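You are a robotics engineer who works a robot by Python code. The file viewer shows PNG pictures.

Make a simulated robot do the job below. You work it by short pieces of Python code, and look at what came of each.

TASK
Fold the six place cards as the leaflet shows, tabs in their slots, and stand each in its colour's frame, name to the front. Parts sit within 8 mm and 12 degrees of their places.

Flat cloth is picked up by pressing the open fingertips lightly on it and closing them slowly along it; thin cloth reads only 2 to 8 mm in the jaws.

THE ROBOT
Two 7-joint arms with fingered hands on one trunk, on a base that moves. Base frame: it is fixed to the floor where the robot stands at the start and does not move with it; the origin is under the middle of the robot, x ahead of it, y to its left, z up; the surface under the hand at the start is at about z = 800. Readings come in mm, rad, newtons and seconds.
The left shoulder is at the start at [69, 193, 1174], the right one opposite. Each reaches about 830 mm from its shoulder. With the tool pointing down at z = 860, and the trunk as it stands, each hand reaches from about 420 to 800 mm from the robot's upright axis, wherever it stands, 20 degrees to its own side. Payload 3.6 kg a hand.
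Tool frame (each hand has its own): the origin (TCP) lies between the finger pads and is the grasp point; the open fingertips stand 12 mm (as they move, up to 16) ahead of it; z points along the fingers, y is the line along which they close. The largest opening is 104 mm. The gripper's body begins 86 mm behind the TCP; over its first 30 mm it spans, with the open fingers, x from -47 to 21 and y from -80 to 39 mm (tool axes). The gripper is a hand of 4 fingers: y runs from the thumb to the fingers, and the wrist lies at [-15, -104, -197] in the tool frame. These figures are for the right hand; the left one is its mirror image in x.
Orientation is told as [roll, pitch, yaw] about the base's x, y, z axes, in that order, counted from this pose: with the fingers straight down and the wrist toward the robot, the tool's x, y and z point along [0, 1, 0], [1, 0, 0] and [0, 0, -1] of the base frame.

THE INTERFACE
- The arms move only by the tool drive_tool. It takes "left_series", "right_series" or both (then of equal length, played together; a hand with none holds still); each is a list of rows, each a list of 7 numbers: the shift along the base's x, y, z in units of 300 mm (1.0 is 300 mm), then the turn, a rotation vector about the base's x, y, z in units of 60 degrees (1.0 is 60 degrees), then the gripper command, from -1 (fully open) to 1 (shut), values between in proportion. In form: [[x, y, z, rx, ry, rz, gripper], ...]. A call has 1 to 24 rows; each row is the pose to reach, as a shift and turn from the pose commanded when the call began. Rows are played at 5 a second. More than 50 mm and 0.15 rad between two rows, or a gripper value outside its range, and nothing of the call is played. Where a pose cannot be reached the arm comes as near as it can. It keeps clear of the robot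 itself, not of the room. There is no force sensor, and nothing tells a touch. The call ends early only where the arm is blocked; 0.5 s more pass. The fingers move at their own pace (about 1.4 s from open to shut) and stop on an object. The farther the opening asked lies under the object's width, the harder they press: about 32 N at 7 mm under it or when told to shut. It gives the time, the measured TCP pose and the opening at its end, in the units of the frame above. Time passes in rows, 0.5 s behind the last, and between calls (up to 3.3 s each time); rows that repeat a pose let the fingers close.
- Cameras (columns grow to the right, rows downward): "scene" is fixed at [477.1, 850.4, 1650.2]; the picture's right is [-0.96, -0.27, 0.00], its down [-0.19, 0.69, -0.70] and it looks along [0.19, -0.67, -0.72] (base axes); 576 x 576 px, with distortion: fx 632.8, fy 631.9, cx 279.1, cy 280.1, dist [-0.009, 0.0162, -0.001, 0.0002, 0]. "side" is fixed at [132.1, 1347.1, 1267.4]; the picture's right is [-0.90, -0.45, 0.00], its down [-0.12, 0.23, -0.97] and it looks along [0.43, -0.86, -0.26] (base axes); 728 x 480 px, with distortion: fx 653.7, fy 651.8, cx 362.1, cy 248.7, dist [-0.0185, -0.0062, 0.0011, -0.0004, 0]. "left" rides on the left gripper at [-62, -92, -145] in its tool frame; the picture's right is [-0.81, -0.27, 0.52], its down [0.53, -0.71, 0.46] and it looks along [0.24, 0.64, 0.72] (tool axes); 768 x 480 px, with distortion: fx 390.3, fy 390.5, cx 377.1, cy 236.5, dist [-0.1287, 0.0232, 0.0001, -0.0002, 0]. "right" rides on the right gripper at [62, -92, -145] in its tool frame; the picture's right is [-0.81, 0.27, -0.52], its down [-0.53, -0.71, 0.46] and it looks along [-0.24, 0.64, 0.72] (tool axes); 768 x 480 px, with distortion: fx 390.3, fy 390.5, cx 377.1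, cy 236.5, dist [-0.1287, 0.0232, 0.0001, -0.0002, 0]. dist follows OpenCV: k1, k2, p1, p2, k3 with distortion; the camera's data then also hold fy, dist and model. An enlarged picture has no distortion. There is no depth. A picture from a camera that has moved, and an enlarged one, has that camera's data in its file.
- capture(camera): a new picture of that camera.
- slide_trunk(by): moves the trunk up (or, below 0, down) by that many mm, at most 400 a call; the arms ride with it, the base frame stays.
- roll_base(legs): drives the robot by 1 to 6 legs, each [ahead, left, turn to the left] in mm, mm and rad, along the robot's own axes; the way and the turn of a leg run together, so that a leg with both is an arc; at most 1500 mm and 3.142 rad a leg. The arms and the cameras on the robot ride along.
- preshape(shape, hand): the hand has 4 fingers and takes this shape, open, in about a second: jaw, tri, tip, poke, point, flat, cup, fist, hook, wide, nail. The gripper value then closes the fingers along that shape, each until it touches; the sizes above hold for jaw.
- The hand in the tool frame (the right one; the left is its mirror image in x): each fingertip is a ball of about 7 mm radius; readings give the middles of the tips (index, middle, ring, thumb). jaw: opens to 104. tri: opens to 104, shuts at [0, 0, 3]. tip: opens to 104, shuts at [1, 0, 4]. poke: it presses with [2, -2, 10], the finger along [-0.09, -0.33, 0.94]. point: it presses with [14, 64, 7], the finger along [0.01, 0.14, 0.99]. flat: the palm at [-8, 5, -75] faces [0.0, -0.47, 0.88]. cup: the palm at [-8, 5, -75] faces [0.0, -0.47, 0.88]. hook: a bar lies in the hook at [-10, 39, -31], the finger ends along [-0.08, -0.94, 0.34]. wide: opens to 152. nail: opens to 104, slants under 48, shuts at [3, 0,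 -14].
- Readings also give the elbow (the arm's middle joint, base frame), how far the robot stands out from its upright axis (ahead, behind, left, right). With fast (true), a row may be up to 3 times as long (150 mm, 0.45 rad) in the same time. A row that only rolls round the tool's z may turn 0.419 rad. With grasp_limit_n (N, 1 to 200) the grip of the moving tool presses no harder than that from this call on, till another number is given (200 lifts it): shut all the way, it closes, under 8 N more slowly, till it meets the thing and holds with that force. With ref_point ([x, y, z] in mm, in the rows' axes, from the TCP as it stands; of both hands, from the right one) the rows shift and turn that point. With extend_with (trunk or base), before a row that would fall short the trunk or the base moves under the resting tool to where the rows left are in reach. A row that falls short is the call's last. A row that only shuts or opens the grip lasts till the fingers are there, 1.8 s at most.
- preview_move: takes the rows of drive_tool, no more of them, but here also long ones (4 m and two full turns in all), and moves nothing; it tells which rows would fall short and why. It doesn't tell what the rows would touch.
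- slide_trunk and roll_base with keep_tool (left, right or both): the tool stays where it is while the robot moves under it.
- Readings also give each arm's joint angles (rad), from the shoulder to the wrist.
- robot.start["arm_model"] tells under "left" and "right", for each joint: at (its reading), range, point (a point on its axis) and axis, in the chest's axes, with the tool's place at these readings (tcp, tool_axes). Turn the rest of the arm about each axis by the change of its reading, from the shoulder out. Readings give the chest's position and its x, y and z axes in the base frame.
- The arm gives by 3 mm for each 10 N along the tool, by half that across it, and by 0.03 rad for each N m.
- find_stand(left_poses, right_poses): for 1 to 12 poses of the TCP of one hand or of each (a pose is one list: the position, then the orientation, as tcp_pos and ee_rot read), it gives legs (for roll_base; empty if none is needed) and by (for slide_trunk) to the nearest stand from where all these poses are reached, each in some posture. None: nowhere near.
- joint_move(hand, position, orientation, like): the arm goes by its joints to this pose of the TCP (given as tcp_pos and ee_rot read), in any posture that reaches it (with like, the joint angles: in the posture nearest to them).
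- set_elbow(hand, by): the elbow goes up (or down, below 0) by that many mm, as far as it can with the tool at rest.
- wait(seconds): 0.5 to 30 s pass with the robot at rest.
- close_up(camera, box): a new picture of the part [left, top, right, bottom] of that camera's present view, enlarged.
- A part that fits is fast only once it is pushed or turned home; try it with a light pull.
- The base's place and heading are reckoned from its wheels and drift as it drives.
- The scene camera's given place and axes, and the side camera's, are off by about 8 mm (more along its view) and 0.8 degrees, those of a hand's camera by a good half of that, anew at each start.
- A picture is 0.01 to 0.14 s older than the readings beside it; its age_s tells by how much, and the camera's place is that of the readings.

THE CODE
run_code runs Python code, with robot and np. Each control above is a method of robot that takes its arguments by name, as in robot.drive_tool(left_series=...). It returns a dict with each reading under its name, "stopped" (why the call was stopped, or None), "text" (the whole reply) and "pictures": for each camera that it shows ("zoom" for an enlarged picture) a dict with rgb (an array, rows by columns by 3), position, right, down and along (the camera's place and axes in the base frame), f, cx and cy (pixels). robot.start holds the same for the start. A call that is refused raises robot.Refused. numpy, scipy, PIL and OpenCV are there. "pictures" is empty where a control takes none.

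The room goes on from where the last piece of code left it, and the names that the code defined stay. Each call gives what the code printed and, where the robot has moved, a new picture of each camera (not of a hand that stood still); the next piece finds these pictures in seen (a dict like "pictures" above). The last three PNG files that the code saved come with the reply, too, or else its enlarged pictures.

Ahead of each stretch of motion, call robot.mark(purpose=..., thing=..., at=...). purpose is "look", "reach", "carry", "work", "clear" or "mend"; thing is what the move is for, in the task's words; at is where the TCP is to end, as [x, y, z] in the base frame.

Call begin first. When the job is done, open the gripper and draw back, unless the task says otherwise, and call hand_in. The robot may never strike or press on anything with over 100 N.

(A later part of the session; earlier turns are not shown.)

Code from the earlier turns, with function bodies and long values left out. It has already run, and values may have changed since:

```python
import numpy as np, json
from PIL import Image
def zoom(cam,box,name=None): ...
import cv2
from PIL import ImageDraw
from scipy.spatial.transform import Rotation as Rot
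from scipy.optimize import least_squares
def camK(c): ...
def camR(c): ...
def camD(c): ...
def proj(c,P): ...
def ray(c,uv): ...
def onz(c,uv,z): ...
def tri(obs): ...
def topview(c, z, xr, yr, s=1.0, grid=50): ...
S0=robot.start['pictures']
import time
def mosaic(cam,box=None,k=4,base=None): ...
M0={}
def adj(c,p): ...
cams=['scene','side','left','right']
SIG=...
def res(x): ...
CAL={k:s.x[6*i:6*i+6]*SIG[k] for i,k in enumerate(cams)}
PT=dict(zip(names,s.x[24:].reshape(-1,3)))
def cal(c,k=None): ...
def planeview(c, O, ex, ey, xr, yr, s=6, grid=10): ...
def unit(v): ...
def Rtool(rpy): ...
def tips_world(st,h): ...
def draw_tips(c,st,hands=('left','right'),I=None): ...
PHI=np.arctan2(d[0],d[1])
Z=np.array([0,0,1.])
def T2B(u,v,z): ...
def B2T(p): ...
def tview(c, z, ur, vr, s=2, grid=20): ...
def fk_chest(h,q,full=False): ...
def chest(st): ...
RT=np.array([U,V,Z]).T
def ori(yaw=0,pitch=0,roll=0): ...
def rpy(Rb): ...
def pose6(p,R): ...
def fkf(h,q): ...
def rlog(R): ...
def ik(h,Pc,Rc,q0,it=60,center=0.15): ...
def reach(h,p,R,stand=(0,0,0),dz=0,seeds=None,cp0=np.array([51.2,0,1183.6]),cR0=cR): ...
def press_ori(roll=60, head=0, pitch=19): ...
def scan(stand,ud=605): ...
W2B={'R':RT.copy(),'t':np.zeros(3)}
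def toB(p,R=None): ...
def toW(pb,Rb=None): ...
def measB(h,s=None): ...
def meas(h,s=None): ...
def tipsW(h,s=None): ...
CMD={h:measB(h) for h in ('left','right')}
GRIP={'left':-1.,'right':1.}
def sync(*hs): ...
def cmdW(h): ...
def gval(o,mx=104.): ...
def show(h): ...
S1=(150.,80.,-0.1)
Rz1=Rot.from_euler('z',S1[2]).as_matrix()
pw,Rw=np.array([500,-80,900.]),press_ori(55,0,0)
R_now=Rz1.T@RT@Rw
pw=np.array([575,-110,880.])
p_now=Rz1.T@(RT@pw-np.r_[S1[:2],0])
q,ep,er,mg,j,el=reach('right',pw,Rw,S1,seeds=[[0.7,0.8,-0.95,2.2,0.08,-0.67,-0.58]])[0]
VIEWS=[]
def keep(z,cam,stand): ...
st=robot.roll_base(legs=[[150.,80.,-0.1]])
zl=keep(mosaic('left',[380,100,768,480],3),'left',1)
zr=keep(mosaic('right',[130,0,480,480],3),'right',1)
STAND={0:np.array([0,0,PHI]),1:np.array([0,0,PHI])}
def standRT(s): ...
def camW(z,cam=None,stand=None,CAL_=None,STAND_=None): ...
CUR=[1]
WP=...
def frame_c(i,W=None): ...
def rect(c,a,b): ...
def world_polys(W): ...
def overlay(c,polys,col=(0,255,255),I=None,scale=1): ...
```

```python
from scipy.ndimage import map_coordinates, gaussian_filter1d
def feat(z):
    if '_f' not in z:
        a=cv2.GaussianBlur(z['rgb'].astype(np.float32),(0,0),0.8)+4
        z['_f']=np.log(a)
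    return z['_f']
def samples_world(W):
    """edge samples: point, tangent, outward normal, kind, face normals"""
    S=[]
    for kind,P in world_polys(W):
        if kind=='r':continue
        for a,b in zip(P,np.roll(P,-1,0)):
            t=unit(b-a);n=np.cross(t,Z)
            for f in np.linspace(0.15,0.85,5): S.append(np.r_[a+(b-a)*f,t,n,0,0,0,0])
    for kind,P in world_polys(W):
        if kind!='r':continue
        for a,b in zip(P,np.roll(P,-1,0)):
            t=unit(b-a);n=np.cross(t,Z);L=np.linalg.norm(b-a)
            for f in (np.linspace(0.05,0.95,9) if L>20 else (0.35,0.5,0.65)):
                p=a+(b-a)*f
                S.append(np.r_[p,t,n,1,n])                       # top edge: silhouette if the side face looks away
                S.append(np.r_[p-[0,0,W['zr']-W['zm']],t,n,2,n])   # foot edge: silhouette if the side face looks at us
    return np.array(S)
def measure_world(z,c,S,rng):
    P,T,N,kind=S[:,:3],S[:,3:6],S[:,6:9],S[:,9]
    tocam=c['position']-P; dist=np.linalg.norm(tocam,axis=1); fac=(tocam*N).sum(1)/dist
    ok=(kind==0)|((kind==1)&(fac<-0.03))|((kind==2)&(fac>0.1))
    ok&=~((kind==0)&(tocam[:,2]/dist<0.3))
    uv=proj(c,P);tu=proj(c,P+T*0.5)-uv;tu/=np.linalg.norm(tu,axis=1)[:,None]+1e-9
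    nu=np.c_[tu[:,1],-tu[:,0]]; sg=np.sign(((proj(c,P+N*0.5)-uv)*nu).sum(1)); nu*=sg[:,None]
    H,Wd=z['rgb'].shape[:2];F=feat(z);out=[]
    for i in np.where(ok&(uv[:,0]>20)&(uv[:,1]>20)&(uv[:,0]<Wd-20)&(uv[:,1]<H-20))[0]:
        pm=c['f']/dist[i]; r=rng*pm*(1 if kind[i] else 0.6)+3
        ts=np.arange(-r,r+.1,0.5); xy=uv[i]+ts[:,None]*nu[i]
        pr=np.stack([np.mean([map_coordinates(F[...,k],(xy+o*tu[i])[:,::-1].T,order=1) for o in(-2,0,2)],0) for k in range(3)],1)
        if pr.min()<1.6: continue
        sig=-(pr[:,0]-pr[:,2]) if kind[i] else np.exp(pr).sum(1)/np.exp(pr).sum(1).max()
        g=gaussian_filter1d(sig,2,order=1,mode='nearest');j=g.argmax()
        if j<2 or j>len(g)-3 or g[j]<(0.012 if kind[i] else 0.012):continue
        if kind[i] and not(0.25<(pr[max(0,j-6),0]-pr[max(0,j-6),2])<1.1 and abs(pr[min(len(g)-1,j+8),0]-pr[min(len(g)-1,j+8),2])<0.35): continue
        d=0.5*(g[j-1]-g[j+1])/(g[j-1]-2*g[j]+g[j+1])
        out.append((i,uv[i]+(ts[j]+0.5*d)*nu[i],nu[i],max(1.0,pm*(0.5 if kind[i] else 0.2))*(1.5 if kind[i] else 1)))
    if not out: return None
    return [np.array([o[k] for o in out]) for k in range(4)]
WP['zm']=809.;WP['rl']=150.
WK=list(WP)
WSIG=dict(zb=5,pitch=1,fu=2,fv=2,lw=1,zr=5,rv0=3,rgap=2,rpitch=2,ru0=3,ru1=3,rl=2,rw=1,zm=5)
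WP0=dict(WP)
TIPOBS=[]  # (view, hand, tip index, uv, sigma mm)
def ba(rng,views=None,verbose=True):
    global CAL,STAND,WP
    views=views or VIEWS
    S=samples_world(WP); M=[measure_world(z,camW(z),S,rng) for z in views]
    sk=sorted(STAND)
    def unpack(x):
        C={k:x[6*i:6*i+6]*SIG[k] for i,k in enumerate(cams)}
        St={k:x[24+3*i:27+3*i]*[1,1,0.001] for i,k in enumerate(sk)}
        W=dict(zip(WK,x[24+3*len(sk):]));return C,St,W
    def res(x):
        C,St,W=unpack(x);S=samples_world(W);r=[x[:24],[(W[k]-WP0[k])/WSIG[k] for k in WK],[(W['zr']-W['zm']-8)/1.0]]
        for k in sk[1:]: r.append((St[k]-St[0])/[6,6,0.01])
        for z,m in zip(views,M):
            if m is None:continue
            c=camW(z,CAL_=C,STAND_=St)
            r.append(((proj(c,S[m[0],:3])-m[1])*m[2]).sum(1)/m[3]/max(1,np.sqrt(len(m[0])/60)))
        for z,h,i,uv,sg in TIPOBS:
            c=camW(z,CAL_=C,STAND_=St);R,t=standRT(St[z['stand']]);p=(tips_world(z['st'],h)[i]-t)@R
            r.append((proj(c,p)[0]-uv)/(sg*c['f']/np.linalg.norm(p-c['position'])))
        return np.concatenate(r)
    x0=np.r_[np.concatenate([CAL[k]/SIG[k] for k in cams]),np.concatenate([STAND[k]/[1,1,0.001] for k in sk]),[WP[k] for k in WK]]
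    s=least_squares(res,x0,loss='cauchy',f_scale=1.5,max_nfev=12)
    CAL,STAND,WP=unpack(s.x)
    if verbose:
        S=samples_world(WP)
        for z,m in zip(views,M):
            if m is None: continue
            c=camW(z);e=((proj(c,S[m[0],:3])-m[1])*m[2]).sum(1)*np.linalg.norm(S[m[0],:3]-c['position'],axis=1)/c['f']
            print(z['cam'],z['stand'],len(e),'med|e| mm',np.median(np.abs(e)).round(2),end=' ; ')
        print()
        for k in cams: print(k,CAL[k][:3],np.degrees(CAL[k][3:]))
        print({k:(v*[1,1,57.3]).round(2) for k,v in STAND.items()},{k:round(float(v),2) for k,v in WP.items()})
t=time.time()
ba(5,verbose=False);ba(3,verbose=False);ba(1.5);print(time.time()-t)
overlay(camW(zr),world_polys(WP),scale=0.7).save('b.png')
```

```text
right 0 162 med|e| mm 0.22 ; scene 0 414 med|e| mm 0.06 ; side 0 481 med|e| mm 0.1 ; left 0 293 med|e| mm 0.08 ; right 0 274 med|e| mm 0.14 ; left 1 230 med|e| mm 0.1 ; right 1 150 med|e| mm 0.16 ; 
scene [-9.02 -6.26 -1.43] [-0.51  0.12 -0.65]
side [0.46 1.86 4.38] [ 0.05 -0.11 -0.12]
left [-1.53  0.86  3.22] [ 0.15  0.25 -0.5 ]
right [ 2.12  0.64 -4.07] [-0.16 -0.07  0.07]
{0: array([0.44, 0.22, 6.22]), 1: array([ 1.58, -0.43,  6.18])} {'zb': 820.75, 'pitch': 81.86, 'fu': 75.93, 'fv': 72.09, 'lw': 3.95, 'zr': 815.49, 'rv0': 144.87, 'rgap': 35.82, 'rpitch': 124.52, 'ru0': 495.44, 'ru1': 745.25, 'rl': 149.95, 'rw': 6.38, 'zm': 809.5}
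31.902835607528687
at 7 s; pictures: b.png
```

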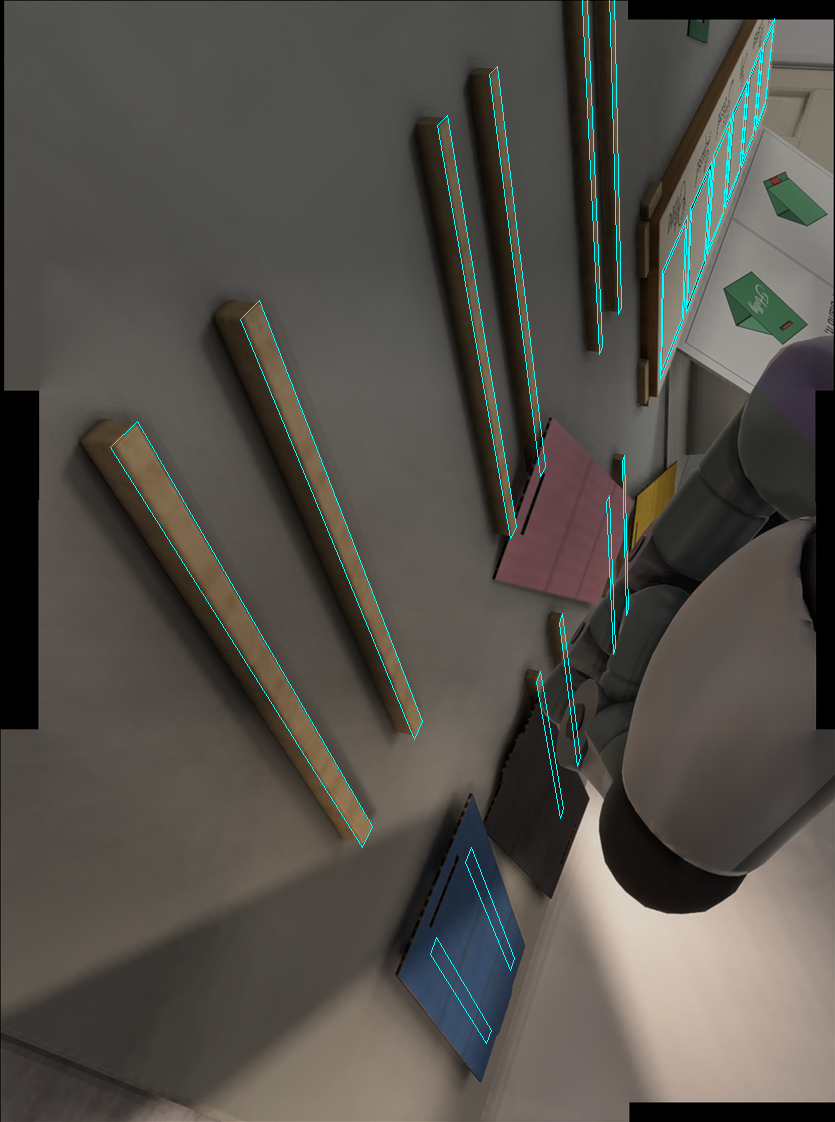

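```python
TH=1.4
SLOT=np.array([[0,-34],[72,-34],[72,34],[0,34.]]); HOLE=np.array([[57.7,-13.5],[57.7,13.5],[62.7,13.5],[62.7,-13.5]])
TAB=np.array([[0,-34],[58,-34],[58,-12],[60,-12],[63,-9],[63,9],[60,12],[58,12],[58,34],[0,34.]])
BASE=np.array([[-30,-34],[30,-34],[30,34],[-30,34.]])
def card_R(x): return Rot.from_euler('ZYX',x[3:6],degrees=True).as_matrix()
def card_panels(x):
    """x = centre(3), yaw,pitch,roll (deg; a-axis points to the tab), slot fold, tab fold (deg). Returns (origin, along, across, inner normal, outline)"""
    R=card_R(x);a,b,n=R.T;c=np.array(x[:3]);s,t=np.radians(x[6:8])
    return [(c,a,b,n,BASE),(c-30*a,-a*np.cos(s)+n*np.sin(s),b,n*np.cos(s)+a*np.sin(s),SLOT),(c+30*a,a*np.cos(t)+n*np.sin(t),b,n*np.cos(t)-a*np.sin(t),TAB)]
def card_polys(x,cam=None):
    out=[]
    for k,(o,e1,e2,n,pl) in enumerate(card_panels(x)):
        sg=1 if cam is None or (cam['position']-o)@n>0 else -1
        for p in ([pl,HOLE] if k==1 else [pl]): out.append(o+sg*n*TH/2+p[:,:1]*e1+p[:,1:]*e2)
    return out
def card_samples(x,campos,sides=None):
    S=[];sd=[]
    for k,(o,e1,e2,n,pl) in enumerate(card_panels(x)):
        sg=(1 if (campos-o)@n>0 else -1) if sides is None else sides[k]; sd.append(sg)
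        for hole,p in ([(0,pl),(1,HOLE)] if k==1 else [(0,pl)]):
            for a,b in zip(p,np.roll(p,-1,0)):
                L=np.linalg.norm(b-a)
                if L<8: continue
                if (k==0 and a[0]==b[0]) or (k>0 and a[0]==0 and b[0]==0): continue
                t=(b-a)/L;m=np.array([t[1],-t[0]]);N=max(2,int(L/6))
                f=(np.arange(N)+0.5)/N; q=a+(b-a)*f[:,None]
                P=o+sg*n*TH/2+q[:,:1]*e1+q[:,1:]*e2
                S.append(np.c_[P,np.tile(np.r_[t[0]*e1+t[1]*e2,m[0]*e1+m[1]*e2,k,sg*n],(N,1))])
    return np.concatenate(S),sd
def hidden(x,campos,P,k):
    hid=np.zeros(len(P),bool)
    for j,(o,e1,e2,n,pl) in enumerate(card_panels(x)):
        d=campos-P;t=((o-P)@n)/(d@n+1e-9);Q=P+d*t[:,None]-o;a=Q@e1;b=Q@e2
        hid|=(k!=j)&(t*np.linalg.norm(d,axis=1)>2.5)&(t<1)&(a>pl[:,0].min()-1)&(a<pl[:,0].max()+1)&(np.abs(b)<35)
    return hid
def iscol(L,col):
    r,g,b=L[...,0],L[...,1],L[...,2]
    return {'green':(g-r>0.2)&(g-b>0.08),'red':(r-g>0.6)&(r-b>0.6),'pink':(r-g>0.28)&(r-g<0.75)&(b-g>-0.12),'blue':(b-r>0.2)&(b-g>0.05),
            'yellow':(r-b>0.9)&(g-b>0.7),'black':(L.mean(-1)<4.3)&(np.abs(r-b)<0.45)}[col]
def measure_card(c,x,col,rng):
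    S,sd=card_samples(x,c['position']);P,T,N=S[:,:3],S[:,3:6],S[:,6:9]
    tocam=c['position']-P;dist=np.linalg.norm(tocam,axis=1)
    uv=proj(c,P);tu=proj(c,P+T*0.5)-uv;tu/=np.linalg.norm(tu,axis=1)[:,None]+1e-9
    nu=np.c_[tu[:,1],-tu[:,0]]; fs=((proj(c,P+N*0.5)-uv)*nu).sum(1)*2; nu*=np.sign(fs)[:,None]
    H,Wd=c['rgb'].shape[:2];F=feat(c);out=[]
    ok=(uv[:,0]>8)&(uv[:,1]>8)&(uv[:,0]<Wd-8)&(uv[:,1]<H-8)&~hidden(x,c['position'],P,S[:,9])&((tocam*S[:,10:13]).sum(1)/dist>0.12)
    for i in np.where(ok)[0]:
        pm=c['f']/dist[i]; r=rng*max(abs(fs[i]),0.5*pm)+3.5
        ts=np.arange(-r,r+.1,0.5); xy=uv[i]+ts[:,None]*nu[i]
        pr=np.stack([np.mean([map_coordinates(F[...,k],(xy+o*tu[i])[:,::-1].T,order=1,mode='nearest') for o in(-1.5,0,1.5)],0) for k in range(3)],1)
        ref=pr[:3].mean(0)
        if pr.min()<1.5 or not iscol(ref,col): continue
        g=np.linalg.norm(gaussian_filter1d(pr,1.5,axis=0,order=1,mode='nearest'),axis=1)
        if g.max()<0.025: continue
        pk=[j for j in range(2,len(g)-2) if g[j]>=g[j-1] and g[j]>=g[j+1] and g[j]>max(0.025,0.3*g.max())]
        if not pk: continue
        j=pk[0];d=0.5*(g[j-1]-g[j+1])/(g[j-1]-2*g[j]+g[j+1]-1e-9)
        out.append((i,uv[i]+(ts[j]+0.5*d)*nu[i],nu[i],max(0.8,pm*0.25)))
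    if not out: return None
    return [np.array([o[k] for o in out]) for k in range(4)]+[sd]
def fit_card(cs,x0,col,sig,rngs=(4,2.5,1.5,1.0),verbose=True):
    x0=np.array(x0,float);x=x0.copy();sig=np.array(sig,float)
    for c in cs: feat(c)
    for rng in rngs:
        M=[measure_card(c,x,col,rng) for c in cs]
        def res(y):
            r=[(y-x0)/sig]
            for c,m in zip(cs,M):
                if m is None: continue
                S,_=card_samples(y,c['position'],m[4]); r.append(((proj(c,S[m[0],:3])-m[1])*m[2]).sum(1)/m[3])
            return np.concatenate(r)
        s=least_squares(res,x,loss='cauchy',f_scale=max(1,rng),max_nfev=15,x_scale=np.minimum(sig,1));x=s.x
    e=res(x)[8:]
    if verbose:
        sd=np.sqrt(np.diag(np.linalg.inv(s.jac.T@s.jac)))
        print(col,x.round(2),'n',[0 if m is None else len(m[0]) for m in M],'inl',(np.abs(e)<2).mean().round(2) if len(e) else 0,'sd',sd.round(2))
    return x
def init_from(a,b,c,d):
    s=(B2T(PT[a])+B2T(PT[b]))/2;t=(B2T(PT[c])+B2T(PT[d]))/2;e=unit(t-s)
    w=unit(B2T(PT[a])-B2T(PT[b])+B2T(PT[c])-B2T(PT[d]))
    return s,e,w
def mkx(s,e,w):
    if np.cross(e,w)[2]<0:w=-w
    n=unit(np.cross(e,w));w=np.cross(n,e)
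    return np.r_[s+102*e-n*TH/2-[0,0,0.8],Rot.from_matrix(np.array([e,w,n]).T).as_euler('ZYX',degrees=True),0,0]
CARD={}
CS=[camW(z) for z in VIEWS]
ini={'green':mkx(*init_from('G1','G2','G3','G4')),'red':mkx(*init_from('R1','R2','R3','R4')),'pink':mkx(*init_from('P1','P2','P3','P4')),'black':mkx(*init_from('B1','B2','B3','B4')),'blue':mkx(*init_from('U2','U3','U1','U4'))}
s_=(B2T(PT['Y1'])+B2T(PT['Y2']))/2; ini['yellow']=mkx(s_,unit([0.55,0.83,-0.03]),unit([0.83,-0.55,0.0]))
for k,x in ini.items():
    CARD[k]=fit_card(CS,x,k,[5,5,5,5,5,5,1,1])
    P=card_polys(CARD[k]); print('   corners z',P[1][1:3,2],P[0][:,2],P[3][[1,8],2])
```

```text
green [489.3  394.41 809.41 160.59  -0.22  -0.13   0.3   -0.69] n [76, 90, 88, 81, 38, 46, 16] inl 0.94 sd [0.04 0.03 0.06 0.03 0.14 0.07 0.23 0.27]
   corners z [810.17 810.02] [810.07 810.31 810.15 809.92] [809.84 809.68]
red [524.54 542.94 809.33 115.09   0.01   0.52   0.07  -0.05] n [44, 87, 89, 58, 0, 29, 0] inl 0.92 sd [0.04 0.05 0.22 0.03 0.35 0.16 0.57 0.53]
   corners z [809.84 810.46] [809.73 809.72 810.33 810.35] [809.65 810.27]
pink [722.82  59.93 816.43  36.36  -1.2    7.83  -0.02  -0.22] n [6, 89, 84, 90, 90, 56, 89] inl 0.95 sd [0.05 0.04 0.07 0.04 0.14 0.06 0.21 0.25]
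   corners z [810.33 819.59] [811.87 813.13 822.39 821.13] [814.12 823.39]
black [ 848.38  -34.15  814.8  -169.09    1.32   -5.94   -0.14    0.07] n [71, 89, 88, 90, 90, 18, 76] inl 0.83 sd [0.09 0.05 0.07 0.05 0.15 0.08 0.25 0.29]
   corners z [821.2  814.17] [819.71 818.32 811.29 812.68] [817.05 810.02]
blue [ 817.68 -124.9   816.38   -0.06   -0.17   -0.08    0.2    -0.17] n [25, 90, 86, 70, 24, 0, 88] inl 0.9 sd [0.1  0.04 0.05 0.04 0.12 0.07 0.19 0.25]
   corners z [817.08 816.98] [817.05 817.22 817.12 816.95] [817.23 817.13]
yellow [888.89 238.29 813.78  56.14   1.22  -0.86   0.28   1.04] n [0, 43, 33, 76, 87, 71, 43] inl 0.97 sd [0.12 0.09 0.17 0.08 0.22 0.08 0.29 0.41]
   corners z [817.5  816.48] [815.63 814.35 813.32 814.6 ] [814.16 813.14]
at 7 s; pictures: none, as the robot has not moved
```

```python
def setstand(k):
    CUR[0]=k; W2B['R'],W2B['t']=standRT(STAND[k])
setstand(1)
def Zm(cam,box):
    z=dict(robot.close_up(camera=cam,box=[int(b) for b in box])['pictures']['zoom']);z['cam']=cam;z['stand']=CUR[0];z['st']={k:v for k,v in st.items() if k not in('pictures','text')};return z
RES={'scene':(576,576),'side':(728,480),'left':(768,480),'right':(768,480)}
def look(cam,P,k=4):
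    """enlarged picture of cam centred on table point P"""
    W,H=RES[cam]
    c0=robot.capture(camera=cam)['pictures'][cam] if cam in('left','right') else S0[cam]
    u,v=proj(camW(c0,cam,CUR[0]),P)[0];w,h=W/k,H/k
    x=np.clip(u-w/2,0,W-w);y=np.clip(v-h/2,0,H-h)
    return Zm(cam,[x,y,x+w,y+h])
def dtips(c,I=None,hands=('left','right'),scale=1,s=None):
    I=I or overlay(c,[],scale=scale);d=ImageDraw.Draw(I)
    for h in hands:
        T=tipsW(h,s);uv=(proj(c,T)+.5)*scale-.5
        for t,(u,v) in zip(T,uv):
            r=scale*7*c['f']/max(1,(t-c['position'])@camR(c)[2]); d.ellipse([u-r,v-r,u+r,v+r],outline=(0,255,0))
    return I
def sheet(ims,name,w=None):
    ims=[i if isinstance(i,Image.Image) else Image.fromarray(i['rgb']) for i in ims]
    H=max(i.height for i in ims);I=Image.new('RGB',(sum(i.width for i in ims),H));x=0
    for i in ims:I.paste(i,(x,0));x+=i.width
    if w and I.width>w:I=I.resize((w,int(H*w/I.width)),Image.LANCZOS)
    I.save(name)
pR=meas('right')[0]
z1=look('side',pR+[-30,0,20],6);z2=look('scene',pR+[-30,0,20],6);z3=look('right',pR,3)
z4=Zm('left',[280,150,440,250]);z5=Zm('left',[340,380,500,480])
sheet([dtips(camW(z1)),dtips(camW(z2))],'a.png')
sheet([dtips(camW(z4)),dtips(camW(z5))],'b.png')
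sheet([dtips(camW(z3))],'c.png')
```

```text
at 7 s; pictures: a.png, b.png, c.png
```

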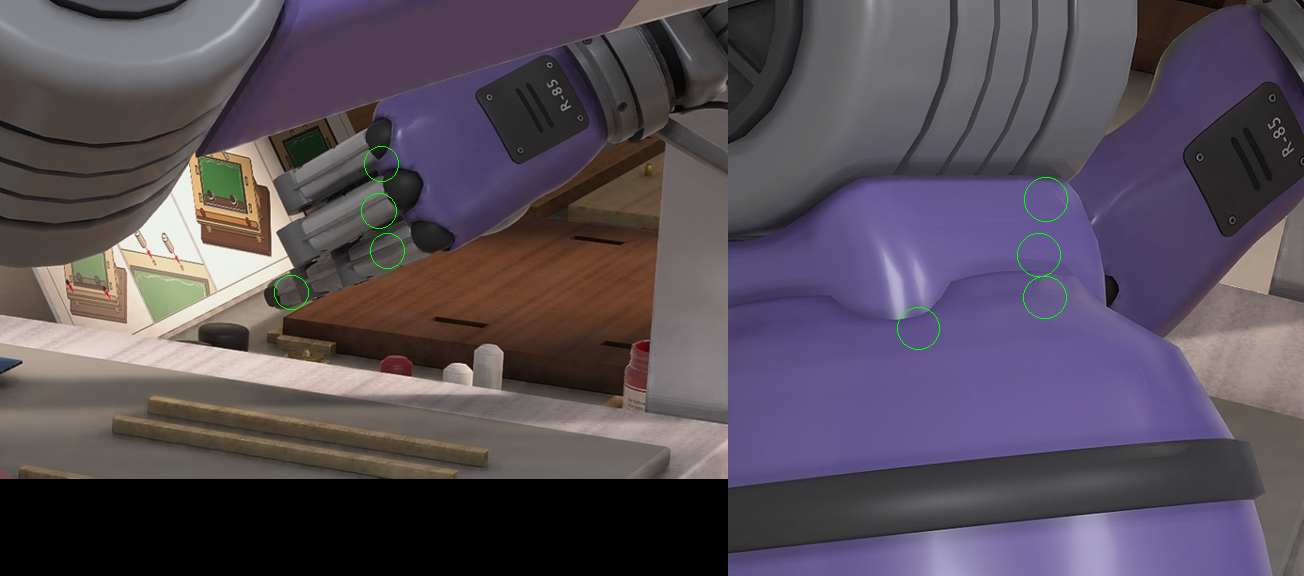

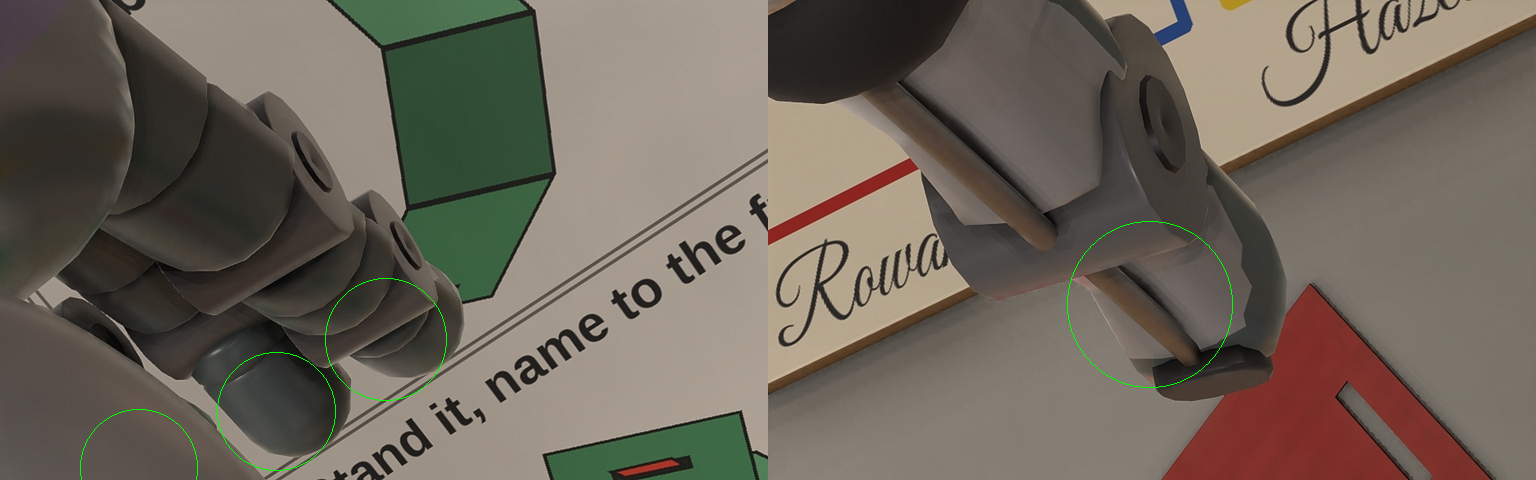

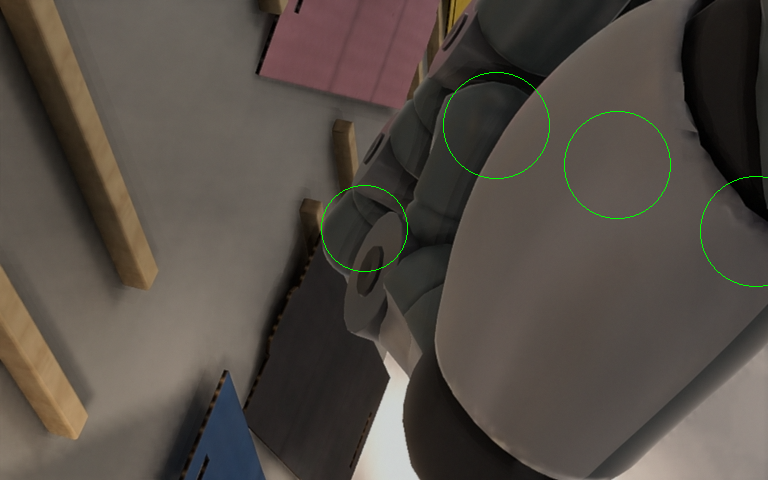

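```python
TIPOBS+=[(z4,'left',1,np.array([280,395.]),0.8),(z4,'left',0,np.array([404,317.]),0.8),(z5,'left',3,np.array([437,300.]),1.0),(z3,'right',0,np.array([365,233.]),1.0)]
ba(1.5);setstand(1)
from scipy.spatial.transform import Slerp
def plan(h,wps,v=40,w=0.13,blend=0.6,n=None):
    """wps: (p,R,grip[,v]) in table coordinates -> list of (p,R,grip) rows, with rounded corners and eased ends"""
    p,R=cmdW(h);P=[p];Q=[R];G=[GRIP[h]];T=[0.]
    for wp in wps:
        p2=P[-1] if wp[0] is None else np.array(wp[0],float);R2=Q[-1] if wp[1] is None else wp[1];g2=G[-1] if wp[2] is None else wp[2]
        vv=wp[3] if len(wp)>3 else v
        T.append(T[-1]+max(np.linalg.norm(p2-P[-1])/vv,np.linalg.norm(rlog(R2@Q[-1].T))/(w*min(1,vv/v*2.5)),abs(g2-G[-1])/0.25,0.3));P.append(p2);Q.append(R2);G.append(g2)
    T=np.array(T);P=np.array(P);sl=Slerp(T,Rot.from_matrix(Q));pad=blend*1.5
    N=n or int(np.ceil(T[-1]+2*pad));rows=[]
    off=np.linspace(-pad,pad,13);wt=np.cos(np.linspace(-1,1,13)*np.pi/2*0.93);wt/=wt.sum()
    for t in np.linspace(-pad,T[-1]+pad,N+1)[1:]:
        ts=np.clip(t+off,0,T[-1])
        rows.append((np.array([wt@np.interp(ts,T,P[:,k]) for k in range(3)]),sl(ts).mean(wt).as_matrix(),float(wt@np.interp(ts,T,G))))
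    return rows
def series(h,rows,ref=None):
    p0,R0_=ref or CMD[h];out=[]
    for p,R,g in rows:
        pb,Rb=toB(p,R);out.append([float(x) for x in np.r_[(pb-p0)/300,Rot.from_matrix(Rb@R0_.T).as_rotvec()/np.radians(60),np.clip(g,-1,1)]])
    return out
def simq(h,rows):
    """rough joint track of the rows by my own IK"""
    cp,cR_=chest(st);q=np.array(st[h+'_joint angles']);worst=(9,0);em=0;elz=[]
    for p,R,g in rows:
        pb,Rb=toB(p,R);q,ep,er,mg,pts=ik(h,cR_.T@(pb-cp),cR_.T@Rb,q,it=14,center=0.05);em=max(em,ep);worst=min(worst,(round(mg.min(),2),int(mg.argmin())+1))
    return f"sim {h}: err {em:.1f} margin {worst} q {q.round(2)} elbow {toW(cp+cR_@pts[3]).round()}"
def prev(**rows):
    n=max(len(r) for r in rows.values());a={}
    for h,r in rows.items():
        print(simq(h,r));r=r+[r[-1]]*(n-len(r));idx=np.unique(np.linspace(0,n-1,min(n,24)).round().astype(int));a[h+'_series']=series(h,[r[i] for i in idx])
    print(n,'rows:',robot.preview_move(**a)['text'].replace('\n',' | ')[:900])
def run(limit=None,quiet=False,**rows):
    global st
    n=max(len(r) for r in rows.values());rows={h:r+[r[-1]]*(n-len(r)) for h,r in rows.items()}
    k=int(np.ceil(n/24));cuts=np.linspace(0,n,k+1).round().astype(int)
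    for a,b in zip(cuts,cuts[1:]):
        kw={h+'_series':series(h,r[a:b]) for h,r in rows.items()}
        if limit is not None: kw['grasp_limit_n']=limit
        st=robot.drive_tool(**kw)
        for h,r in rows.items(): CMD[h]=toB(*r[b-1][:2]);GRIP[h]=r[b-1][2]
        if st['stopped']:
            print('STOPPED',st['stopped'],'|',st['text'][:400]);sync(*rows);break
        extra=[l for l in st['text'].split('\n') if not l.split(':')[0] in st]
        if extra: print('NOTE',extra)
    if not quiet:
        for h in rows: show(h)
    return not st['stopped']
def mark(purpose,thing,p): robot.mark(purpose=purpose,thing=thing,at=[round(float(x),1) for x in toB(p)])
CS=[camW(z) for z in VIEWS]
for k in CARD: CARD[k]=fit_card(CS,CARD[k],k,[3,3,3,3,3,3,.1,.1],rngs=(2.5,1.0))
x=CARD['green'];a,b,n=card_R(x).T
pg=x[:3]+a*(88-11.5);Rg=ori(x[3]-270)
print(pg,Rg)
rows=plan('left',[(pg+[10,0,160],ori(-80),gval(92)),(pg+[0,0,35],Rg,gval(80))])
prev(left=rows)
```

```text
right 0 163 med|e| mm 0.23 ; scene 0 414 med|e| mm 0.06 ; side 0 481 med|e| mm 0.1 ; left 0 293 med|e| mm 0.07 ; right 0 274 med|e| mm 0.13 ; left 1 230 med|e| mm 0.11 ; right 1 149 med|e| mm 0.16 ; 
scene [-10.3   -3.85  -3.82] [-0.5   0.1  -0.67]
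side [-0.62  3.72  0.25] [ 0.05 -0.14 -0.13]
left [-2.94  2.28  4.5 ] [ 0.16  0.25 -0.53]
right [ 0.92  0.16 -3.58] [-0.15 -0.09  0.04]
{0: array([1.75, 1.81, 6.19]), 1: array([2.61, 1.08, 6.16])} {'zb': 818.88, 'pitch': 82.06, 'fu': 76.12, 'fv': 72.27, 'lw': 3.96, 'zr': 813.59, 'rv0': 144.56, 'rgap': 35.92, 'rpitch': 124.88, 'ru0': 494.92, 'ru1': 745.43, 'rl': 150.37, 'rw': 6.4, 'zm': 807.57}
green [488.95 394.67 807.47 160.63  -0.16  -0.07   0.3   -0.7 ] n [76, 90, 89, 82, 38, 46, 16] inl 0.95 sd [0.04 0.03 0.05 0.03 0.05 0.07 0.09 0.09]
red [524.18 543.53 807.36 115.09   0.07   0.29   0.07  -0.04] n [42, 87, 89, 58, 0, 29, 0] inl 0.9 sd [0.04 0.04 0.09 0.03 0.06 0.13 0.1  0.1 ]
pink [722.8   59.27 814.53  36.38  -1.25   7.72   0.01  -0.16] n [6, 89, 83, 90, 90, 56, 89] inl 0.94 sd [0.05 0.04 0.06 0.04 0.07 0.07 0.09 0.13]
black [ 848.91  -34.97  812.85 -169.05    1.37   -5.92   -0.1     0.09] n [71, 90, 88, 90, 90, 18, 77] inl 0.87 sd [0.1  0.04 0.06 0.04 0.06 0.07 0.1  0.1 ]
blue [ 817.93 -126.05  814.46   -0.04   -0.2    -0.03    0.19   -0.12] n [25, 90, 86, 70, 23, 0, 88] inl 0.92 sd [0.09 0.04 0.04 0.04 0.06 0.06 0.09 0.11]
yellow [889.17 238.1  812.01  56.2    1.16  -1.     0.27   1.03] n [0, 43, 34, 77, 86, 71, 42] inl 0.96 sd [0.1  0.06 0.1  0.06 0.06 0.08 0.09 0.1 ]
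[416.78 420.05 807.68] [[ 0.94 -0.33  0.  ]
 [-0.33 -0.94  0.  ]
 [ 0.    0.   -1.  ]]
sim left: err 0.0 margin (np.float64(0.13), 6) q [ 0.02  1.16  0.3   2.01  1.8  -1.59 -1.62] elbow [ 182.  569. 1056.]
17 rows: every row is in reach | left fingertips at the last pose, as now bent (base frame): [[432.0, 323.0, 840.0], [447.0, 315.0, 839.0], [462.0, 307.0, 843.0], [488.0, 426.0, 841.0]]
at 7 s; pictures: scene, side
```

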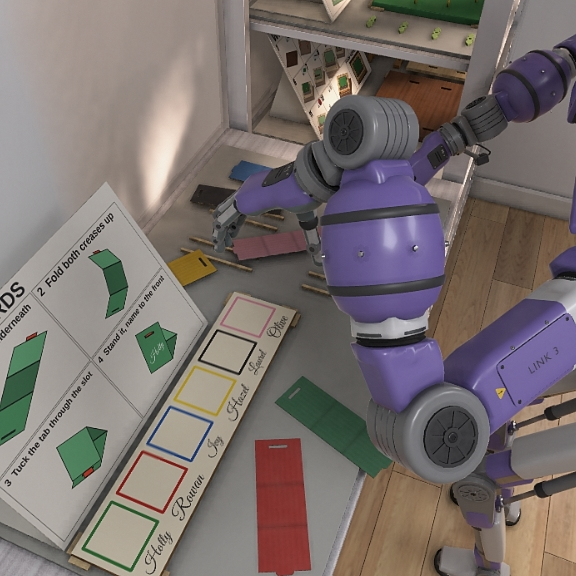

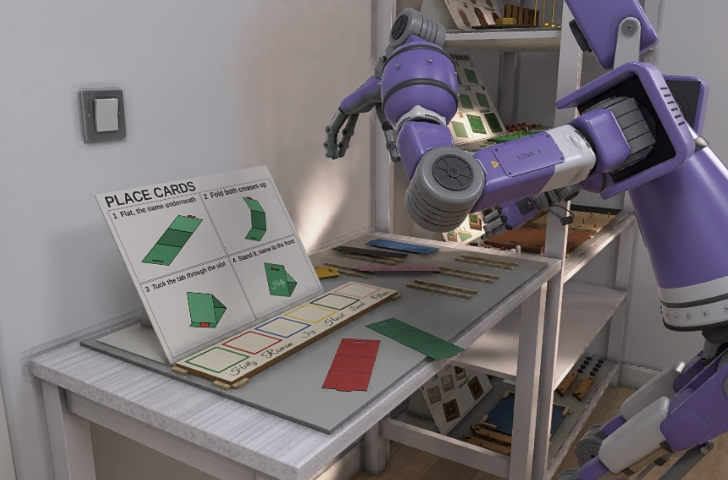

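```python
mark('reach','green place card',pg)
run(left=rows)
print(st['left_fingertips'],tipsW('left'))
z1=keep(look('left',pg+[20,0,0],1.6),'left',1);z2=look('side',pg+[10,0,25],5);z3=look('scene',pg+[10,0,25],5)
def ov(z,cols=(),scale=1,tips=True,world=False):
    c=camW(z);I=overlay(c,world_polys(WP) if world else [],scale=scale)
    for k in cols: overlay(c,card_polys(CARD[k] if isinstance(k,str) else k,c),(255,255,0),I,scale)
    return dtips(c,I,scale=scale,s=z['st']) if tips else I
sheet([ov(z1,['green','red'])],'a.png');sheet([ov(z2,['green']),ov(z3,['green'])],'b.png')
```

```text
left tcp [418.9 418.6 843.5] dev [ 2.1 -1.5  0.8] [0.09 0.09 0.02] open 79.2 q [0.086, 1.087, 0.297, 2.009, 1.756, -1.67, -1.595]
[[-6.0, 46.7, 3.7], [10.5, 45.7, 4.6], [27.3, 47.9, 0.5], [0.7, -46.8, 2.7]] [[397.77 376.5  839.77]
 [413.67 371.98 838.83]
 [428.8  364.33 842.9 ]
 [435.08 462.5  840.85]]
at 10 s; pictures: scene, left, side, a.png, b.png
```

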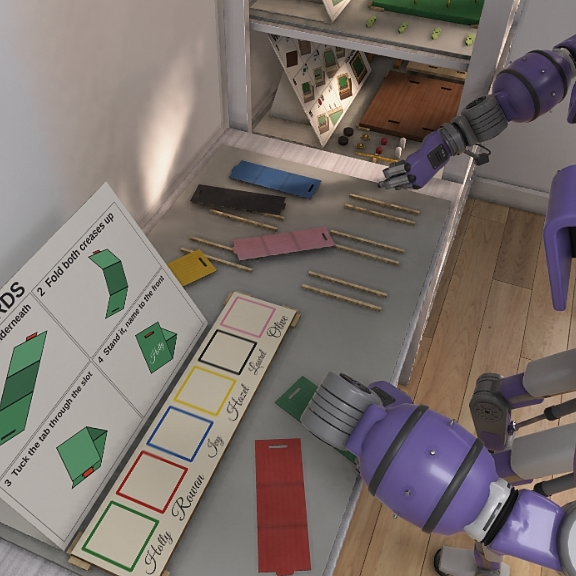

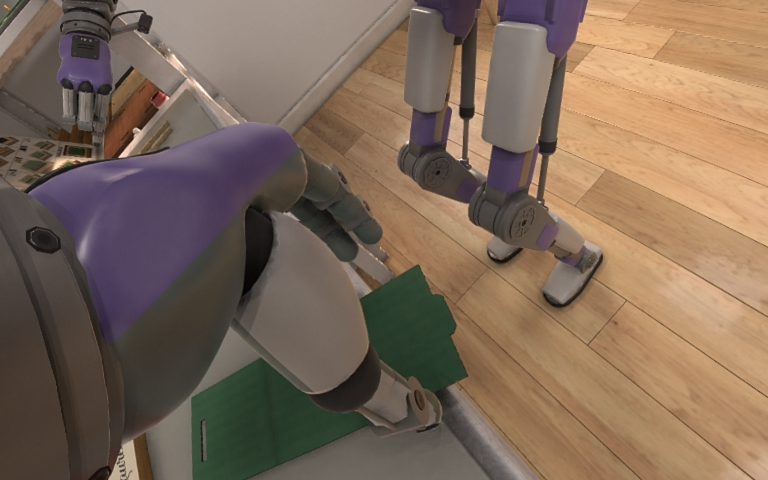

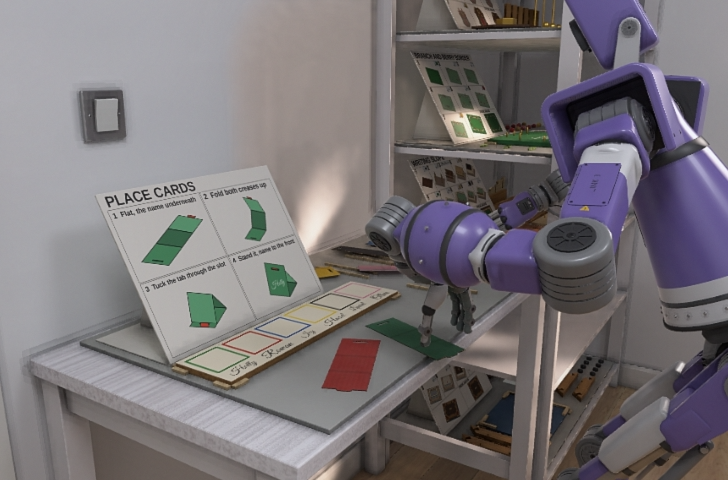

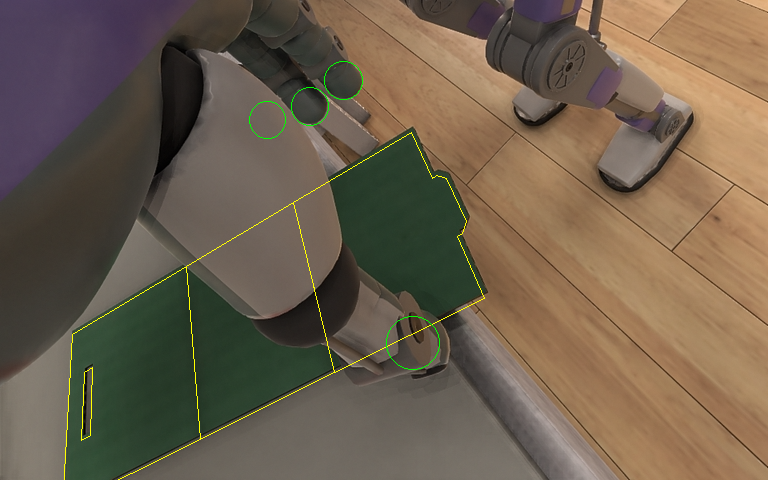

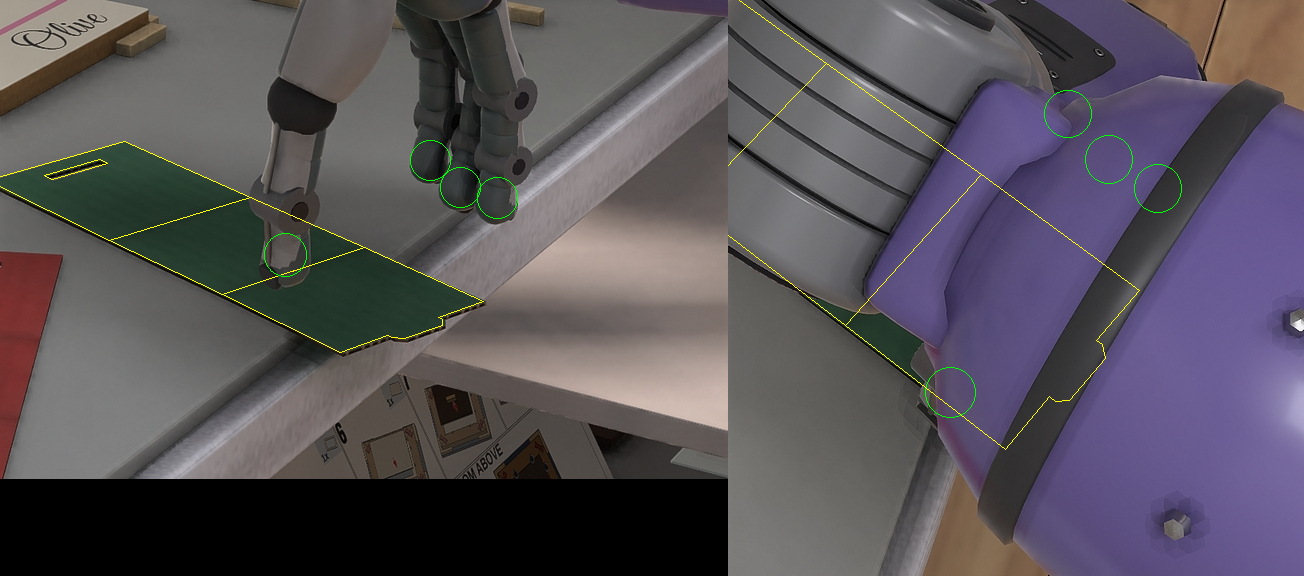

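```python
sheet([tview(camW(z1),807,(390,470),(380,500),5,10),tview(camW(M0['scene'],'scene',0),807,(390,470),(380,500),5,10)],'a.png')
xg=fit_card([camW(z1)],CARD['green'],'green',[3,3,3,1,.05,.05,.05,.05])
```

```text
green [486.7  394.05 808.91 160.64  -0.15  -0.08   0.31  -0.7 ] n [64] inl 0.98 sd [0.12 0.14 0.2  0.08 0.06 0.05 0.05 0.05]
at 10 s; pictures: a.png
```

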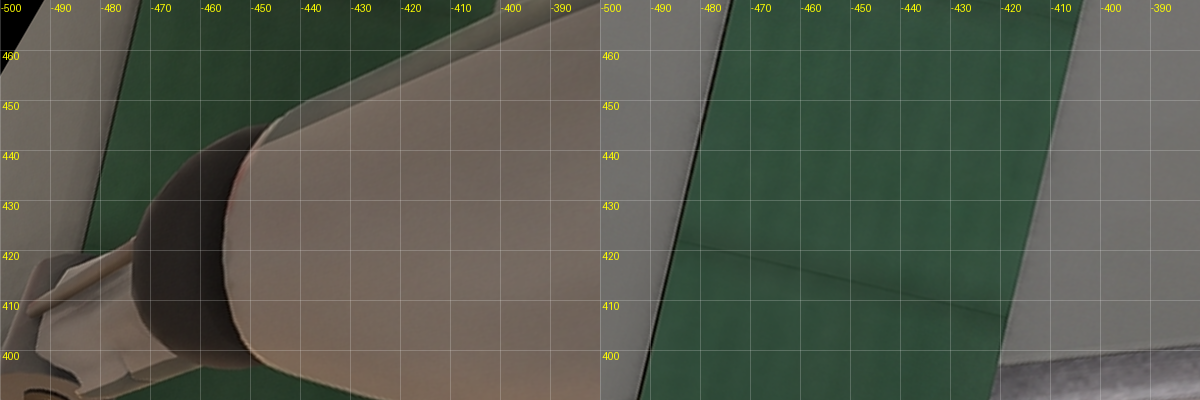

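```python
def tview(c,z,ur,vr,s=2,grid=20):
    return planeview(c,[0,0,z],[0,-1,0],[1,0,0],(-vr[1],-vr[0]),ur,s,grid)
CARD0={k:v.copy() for k,v in CARD.items()}
for z in VIEWS: z['cards']=list(CARD0)
TIPOBS+=[(z2,'left',0,np.array([498,202.]),0.8),(z2,'left',1,np.array([460,191.]),0.8),(z2,'left',2,np.array([430,164.]),0.8),(z2,'left',3,np.array([285,262.]),1.2)]
def ba(rng,views=None,verbose=True):
    global CAL,STAND,WP,CARD0
    views=views or VIEWS
    S=samples_world(WP);CS=[]
    for z in views: feat(z);CS.append(camW(z))
    M=[measure_world(z,c,S,rng) for z,c in zip(views,CS)]
    MC=[{k:measure_card(c,CARD0[k],k,rng) for k in z.get('cards',[])} for z,c in zip(views,CS)]
    sk=sorted(STAND);ck=list(CARD0);n1=24+3*len(sk);n2=n1+len(WK);C00={k:v.copy() for k,v in CARD0.items()}
    def unpack(x):
        C={k:x[6*i:6*i+6]*SIG[k] for i,k in enumerate(cams)}
        St={k:x[24+3*i:27+3*i]*[1,1,0.001] for i,k in enumerate(sk)}
        return C,St,dict(zip(WK,x[n1:n2])),{k:np.r_[x[n2+6*i:n2+6*i+6],0,0] for i,k in enumerate(ck)}
    cache={}
    def csamp(k,y):
        key=(k,y.tobytes())
        if key not in cache: cache[key]=card_samples(y,np.zeros(3),[1,1,1])[0]
        return cache[key]
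    def res(x):
        C,St,W,CD=unpack(x);key=x[n1:n2].tobytes()
        if key not in cache: cache[key]=samples_world(W)
        S=cache[key];r=[x[:24],[(W[k]-WP0[k])/WSIG[k] for k in WK]]
        for k in sk[1:]: r.append((St[k]-St[0])/[6,6,0.01])
        for k in ck: r.append((CD[k]-C00[k])[:6]/5)
        for k in('green','red','blue'): r.append(CD[k][4:6]/0.05)
        r.append([(CD['green'][2]-CD['red'][2])/0.05])
        for z,m,mc in zip(views,M,MC):
            c=camW(z,CAL_=C,STAND_=St);e=[]
            if m is not None: e.append(((proj(c,S[m[0],:3])-m[1])*m[2]).sum(1)/m[3])
            for k,q in mc.items():
                if q is not None and q[4]==[1,1,1]: e.append(((proj(c,csamp(k,CD[k])[q[0],:3])-q[1])*q[2]).sum(1)/q[3]/1.3)
            if e: e=np.concatenate(e);r.append(e/max(1,np.sqrt(len(e)/60)))
        for z,h,i,uv,sg in TIPOBS:
            c=camW(z,CAL_=C,STAND_=St);R,t=standRT(St[z['stand']]);p=(tips_world(z['st'],h)[i]-t)@R
            r.append((proj(c,p)[0]-uv)/(sg*c['f']/np.linalg.norm(p-c['position'])))
        return np.concatenate(r)
    x0=np.r_[np.concatenate([CAL[k]/SIG[k] for k in cams]),np.concatenate([STAND[k]/[1,1,0.001] for k in sk]),[WP[k] for k in WK],np.concatenate([CARD0[k][:6] for k in ck])]
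    s=least_squares(res,x0,loss='cauchy',f_scale=max(1.5,rng),max_nfev=8)
    CAL,STAND,WP,CARD0=unpack(s.x);setstand(CUR[0])
    if verbose:
        for k in cams: print(k,CAL[k][:3],np.degrees(CAL[k][3:]))
        print({k:(v*[1,1,57.3]).round(2) for k,v in STAND.items()},{k:round(float(v),2) for k,v in WP.items()})
        for k in ck: print(k,CARD0[k][:6])
        print('tips',res(s.x)[-2*len(TIPOBS):].round(1))
t=time.time();ba(3,verbose=False);ba(1.5);print(time.time()-t)
CARD={k:v.copy() for k,v in CARD0.items()}
xg=fit_card([camW(z1)],CARD['green'],'green',[3,3,3,1,.05,.05,.05,.05])
sheet([tview(camW(z1),807.5,(390,470),(400,520),5,10),tview(camW(M0['scene'],'scene',0),807.5,(390,470),(380,500),5,10)],'a.png')
```

```text
scene [-8.27 -3.55 -3.46] [-0.45  0.04 -0.68]
side [-0.73  3.81  2.96] [ 0.09 -0.1  -0.13]
left [-3.88  3.53  3.67] [ 0.25  0.35 -0.62]
right [ 2.15  0.08 -5.25] [-0.19 -0.15  0.01]
{0: array([0.63, 1.47, 6.16]), 1: array([1.56, 0.88, 6.14])} {'zb': 820.2, 'pitch': 81.95, 'fu': 76.02, 'fv': 72.19, 'lw': 3.96, 'zr': 814.58, 'rv0': 144.46, 'rgap': 35.96, 'rpitch': 125.06, 'ru0': 495.16, 'ru1': 745.76, 'rl': 150.5, 'rw': 6.44, 'zm': 808.65}
green [489.05 394.61 808.58 160.66   0.14   0.01]
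red [524.4  543.11 808.58 115.08   0.02   0.01]
pink [723.3   59.04 815.52  36.38  -1.2    7.6 ]
black [ 849.48  -35.52  813.91 -168.96    1.33   -5.83]
blue [ 818.3  -126.83  815.58   -0.09   -0.03    0.  ]
yellow [889.2  238.15 813.68  56.23   1.08  -1.1 ]
tips [ 1.9 -0.5 -0.1  0.4 -3.  -1.9  0.2 -0.4 -0.5 -0.3 -0.1 -0.4 -0.1 -0.1 -0.1 -1.1]
26.319462776184082
green [488.89 394.68 808.71 160.71   0.15   0.     0.01  -0.  ] n [64] inl 0.95 sd [0.11 0.13 0.19 0.08 0.05 0.05 0.05 0.05]
at 10 s; pictures: a.png
```

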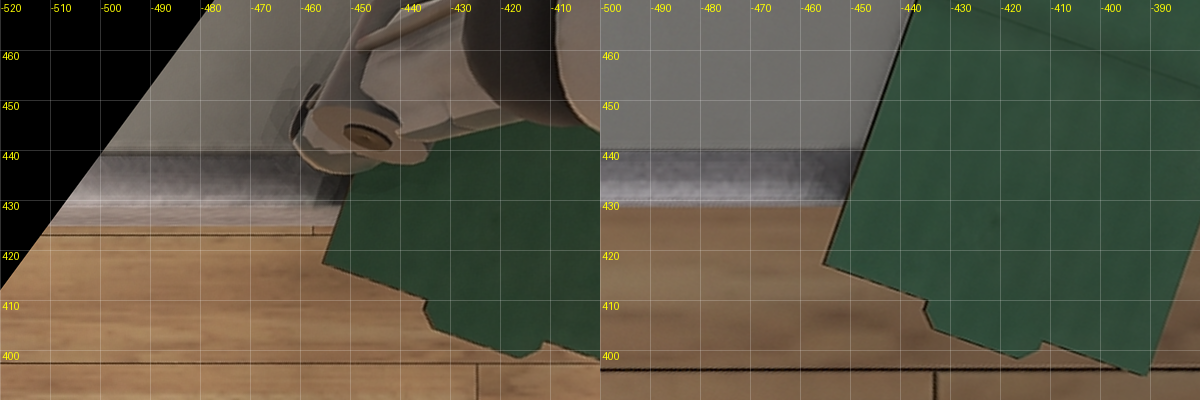

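```python
ZM=808.0;TH=1.2
sync('left')
x=CARD['green'];a,b,n=card_R(x).T
pg=x[:3]+a*(88-11)+[0,0,3.5];Rg=ori(x[3]-270)
mark('reach','green place card',pg)
run(left=plan('left',[(pg+[0,0,15],Rg,gval(78),20),(pg,Rg,gval(77),10)]))
print(tipsW('left'))
run(left=[(pg,Rg,gval(61))],limit=6)
print(st['left_fingertips'],tipsW('left'))
z1=look('left',pg+[20,0,0],1.6);z2=look('side',pg+[10,0,15],6)
sheet([ov(z1,['green']),ov(z2,['green'])],'a.png')
```

```text
left tcp [414.7 421.  809.6] dev [-1.7  0.9 -2.3] [0.02 0.05 0.19] open 76.2 q [0.079, 1.051, 0.232, 1.96, 1.693, -1.63, -1.663]
[[393.99 378.94 805.51]
 [409.65 374.35 804.99]
 [424.2  368.66 810.07]
 [430.73 464.95 806.9 ]]
left tcp [414.9 421.3 809.9] dev [-1.5  1.2 -2. ] [ 0.29 -0.04  0.14] open 62.0 q [0.079, 1.052, 0.236, 1.962, 1.691, -1.628, -1.663]
[[-5.8, 36.5, 3.9], [10.8, 38.1, 3.0], [27.7, 39.0, 1.3], [-0.5, -39.8, 2.8]] [[397.41 388.74 805.82]
 [412.56 381.77 806.7 ]
 [428.22 375.35 808.38]
 [427.51 459.05 807.3 ]]
at 13 s; pictures: scene, left, side, a.png
```

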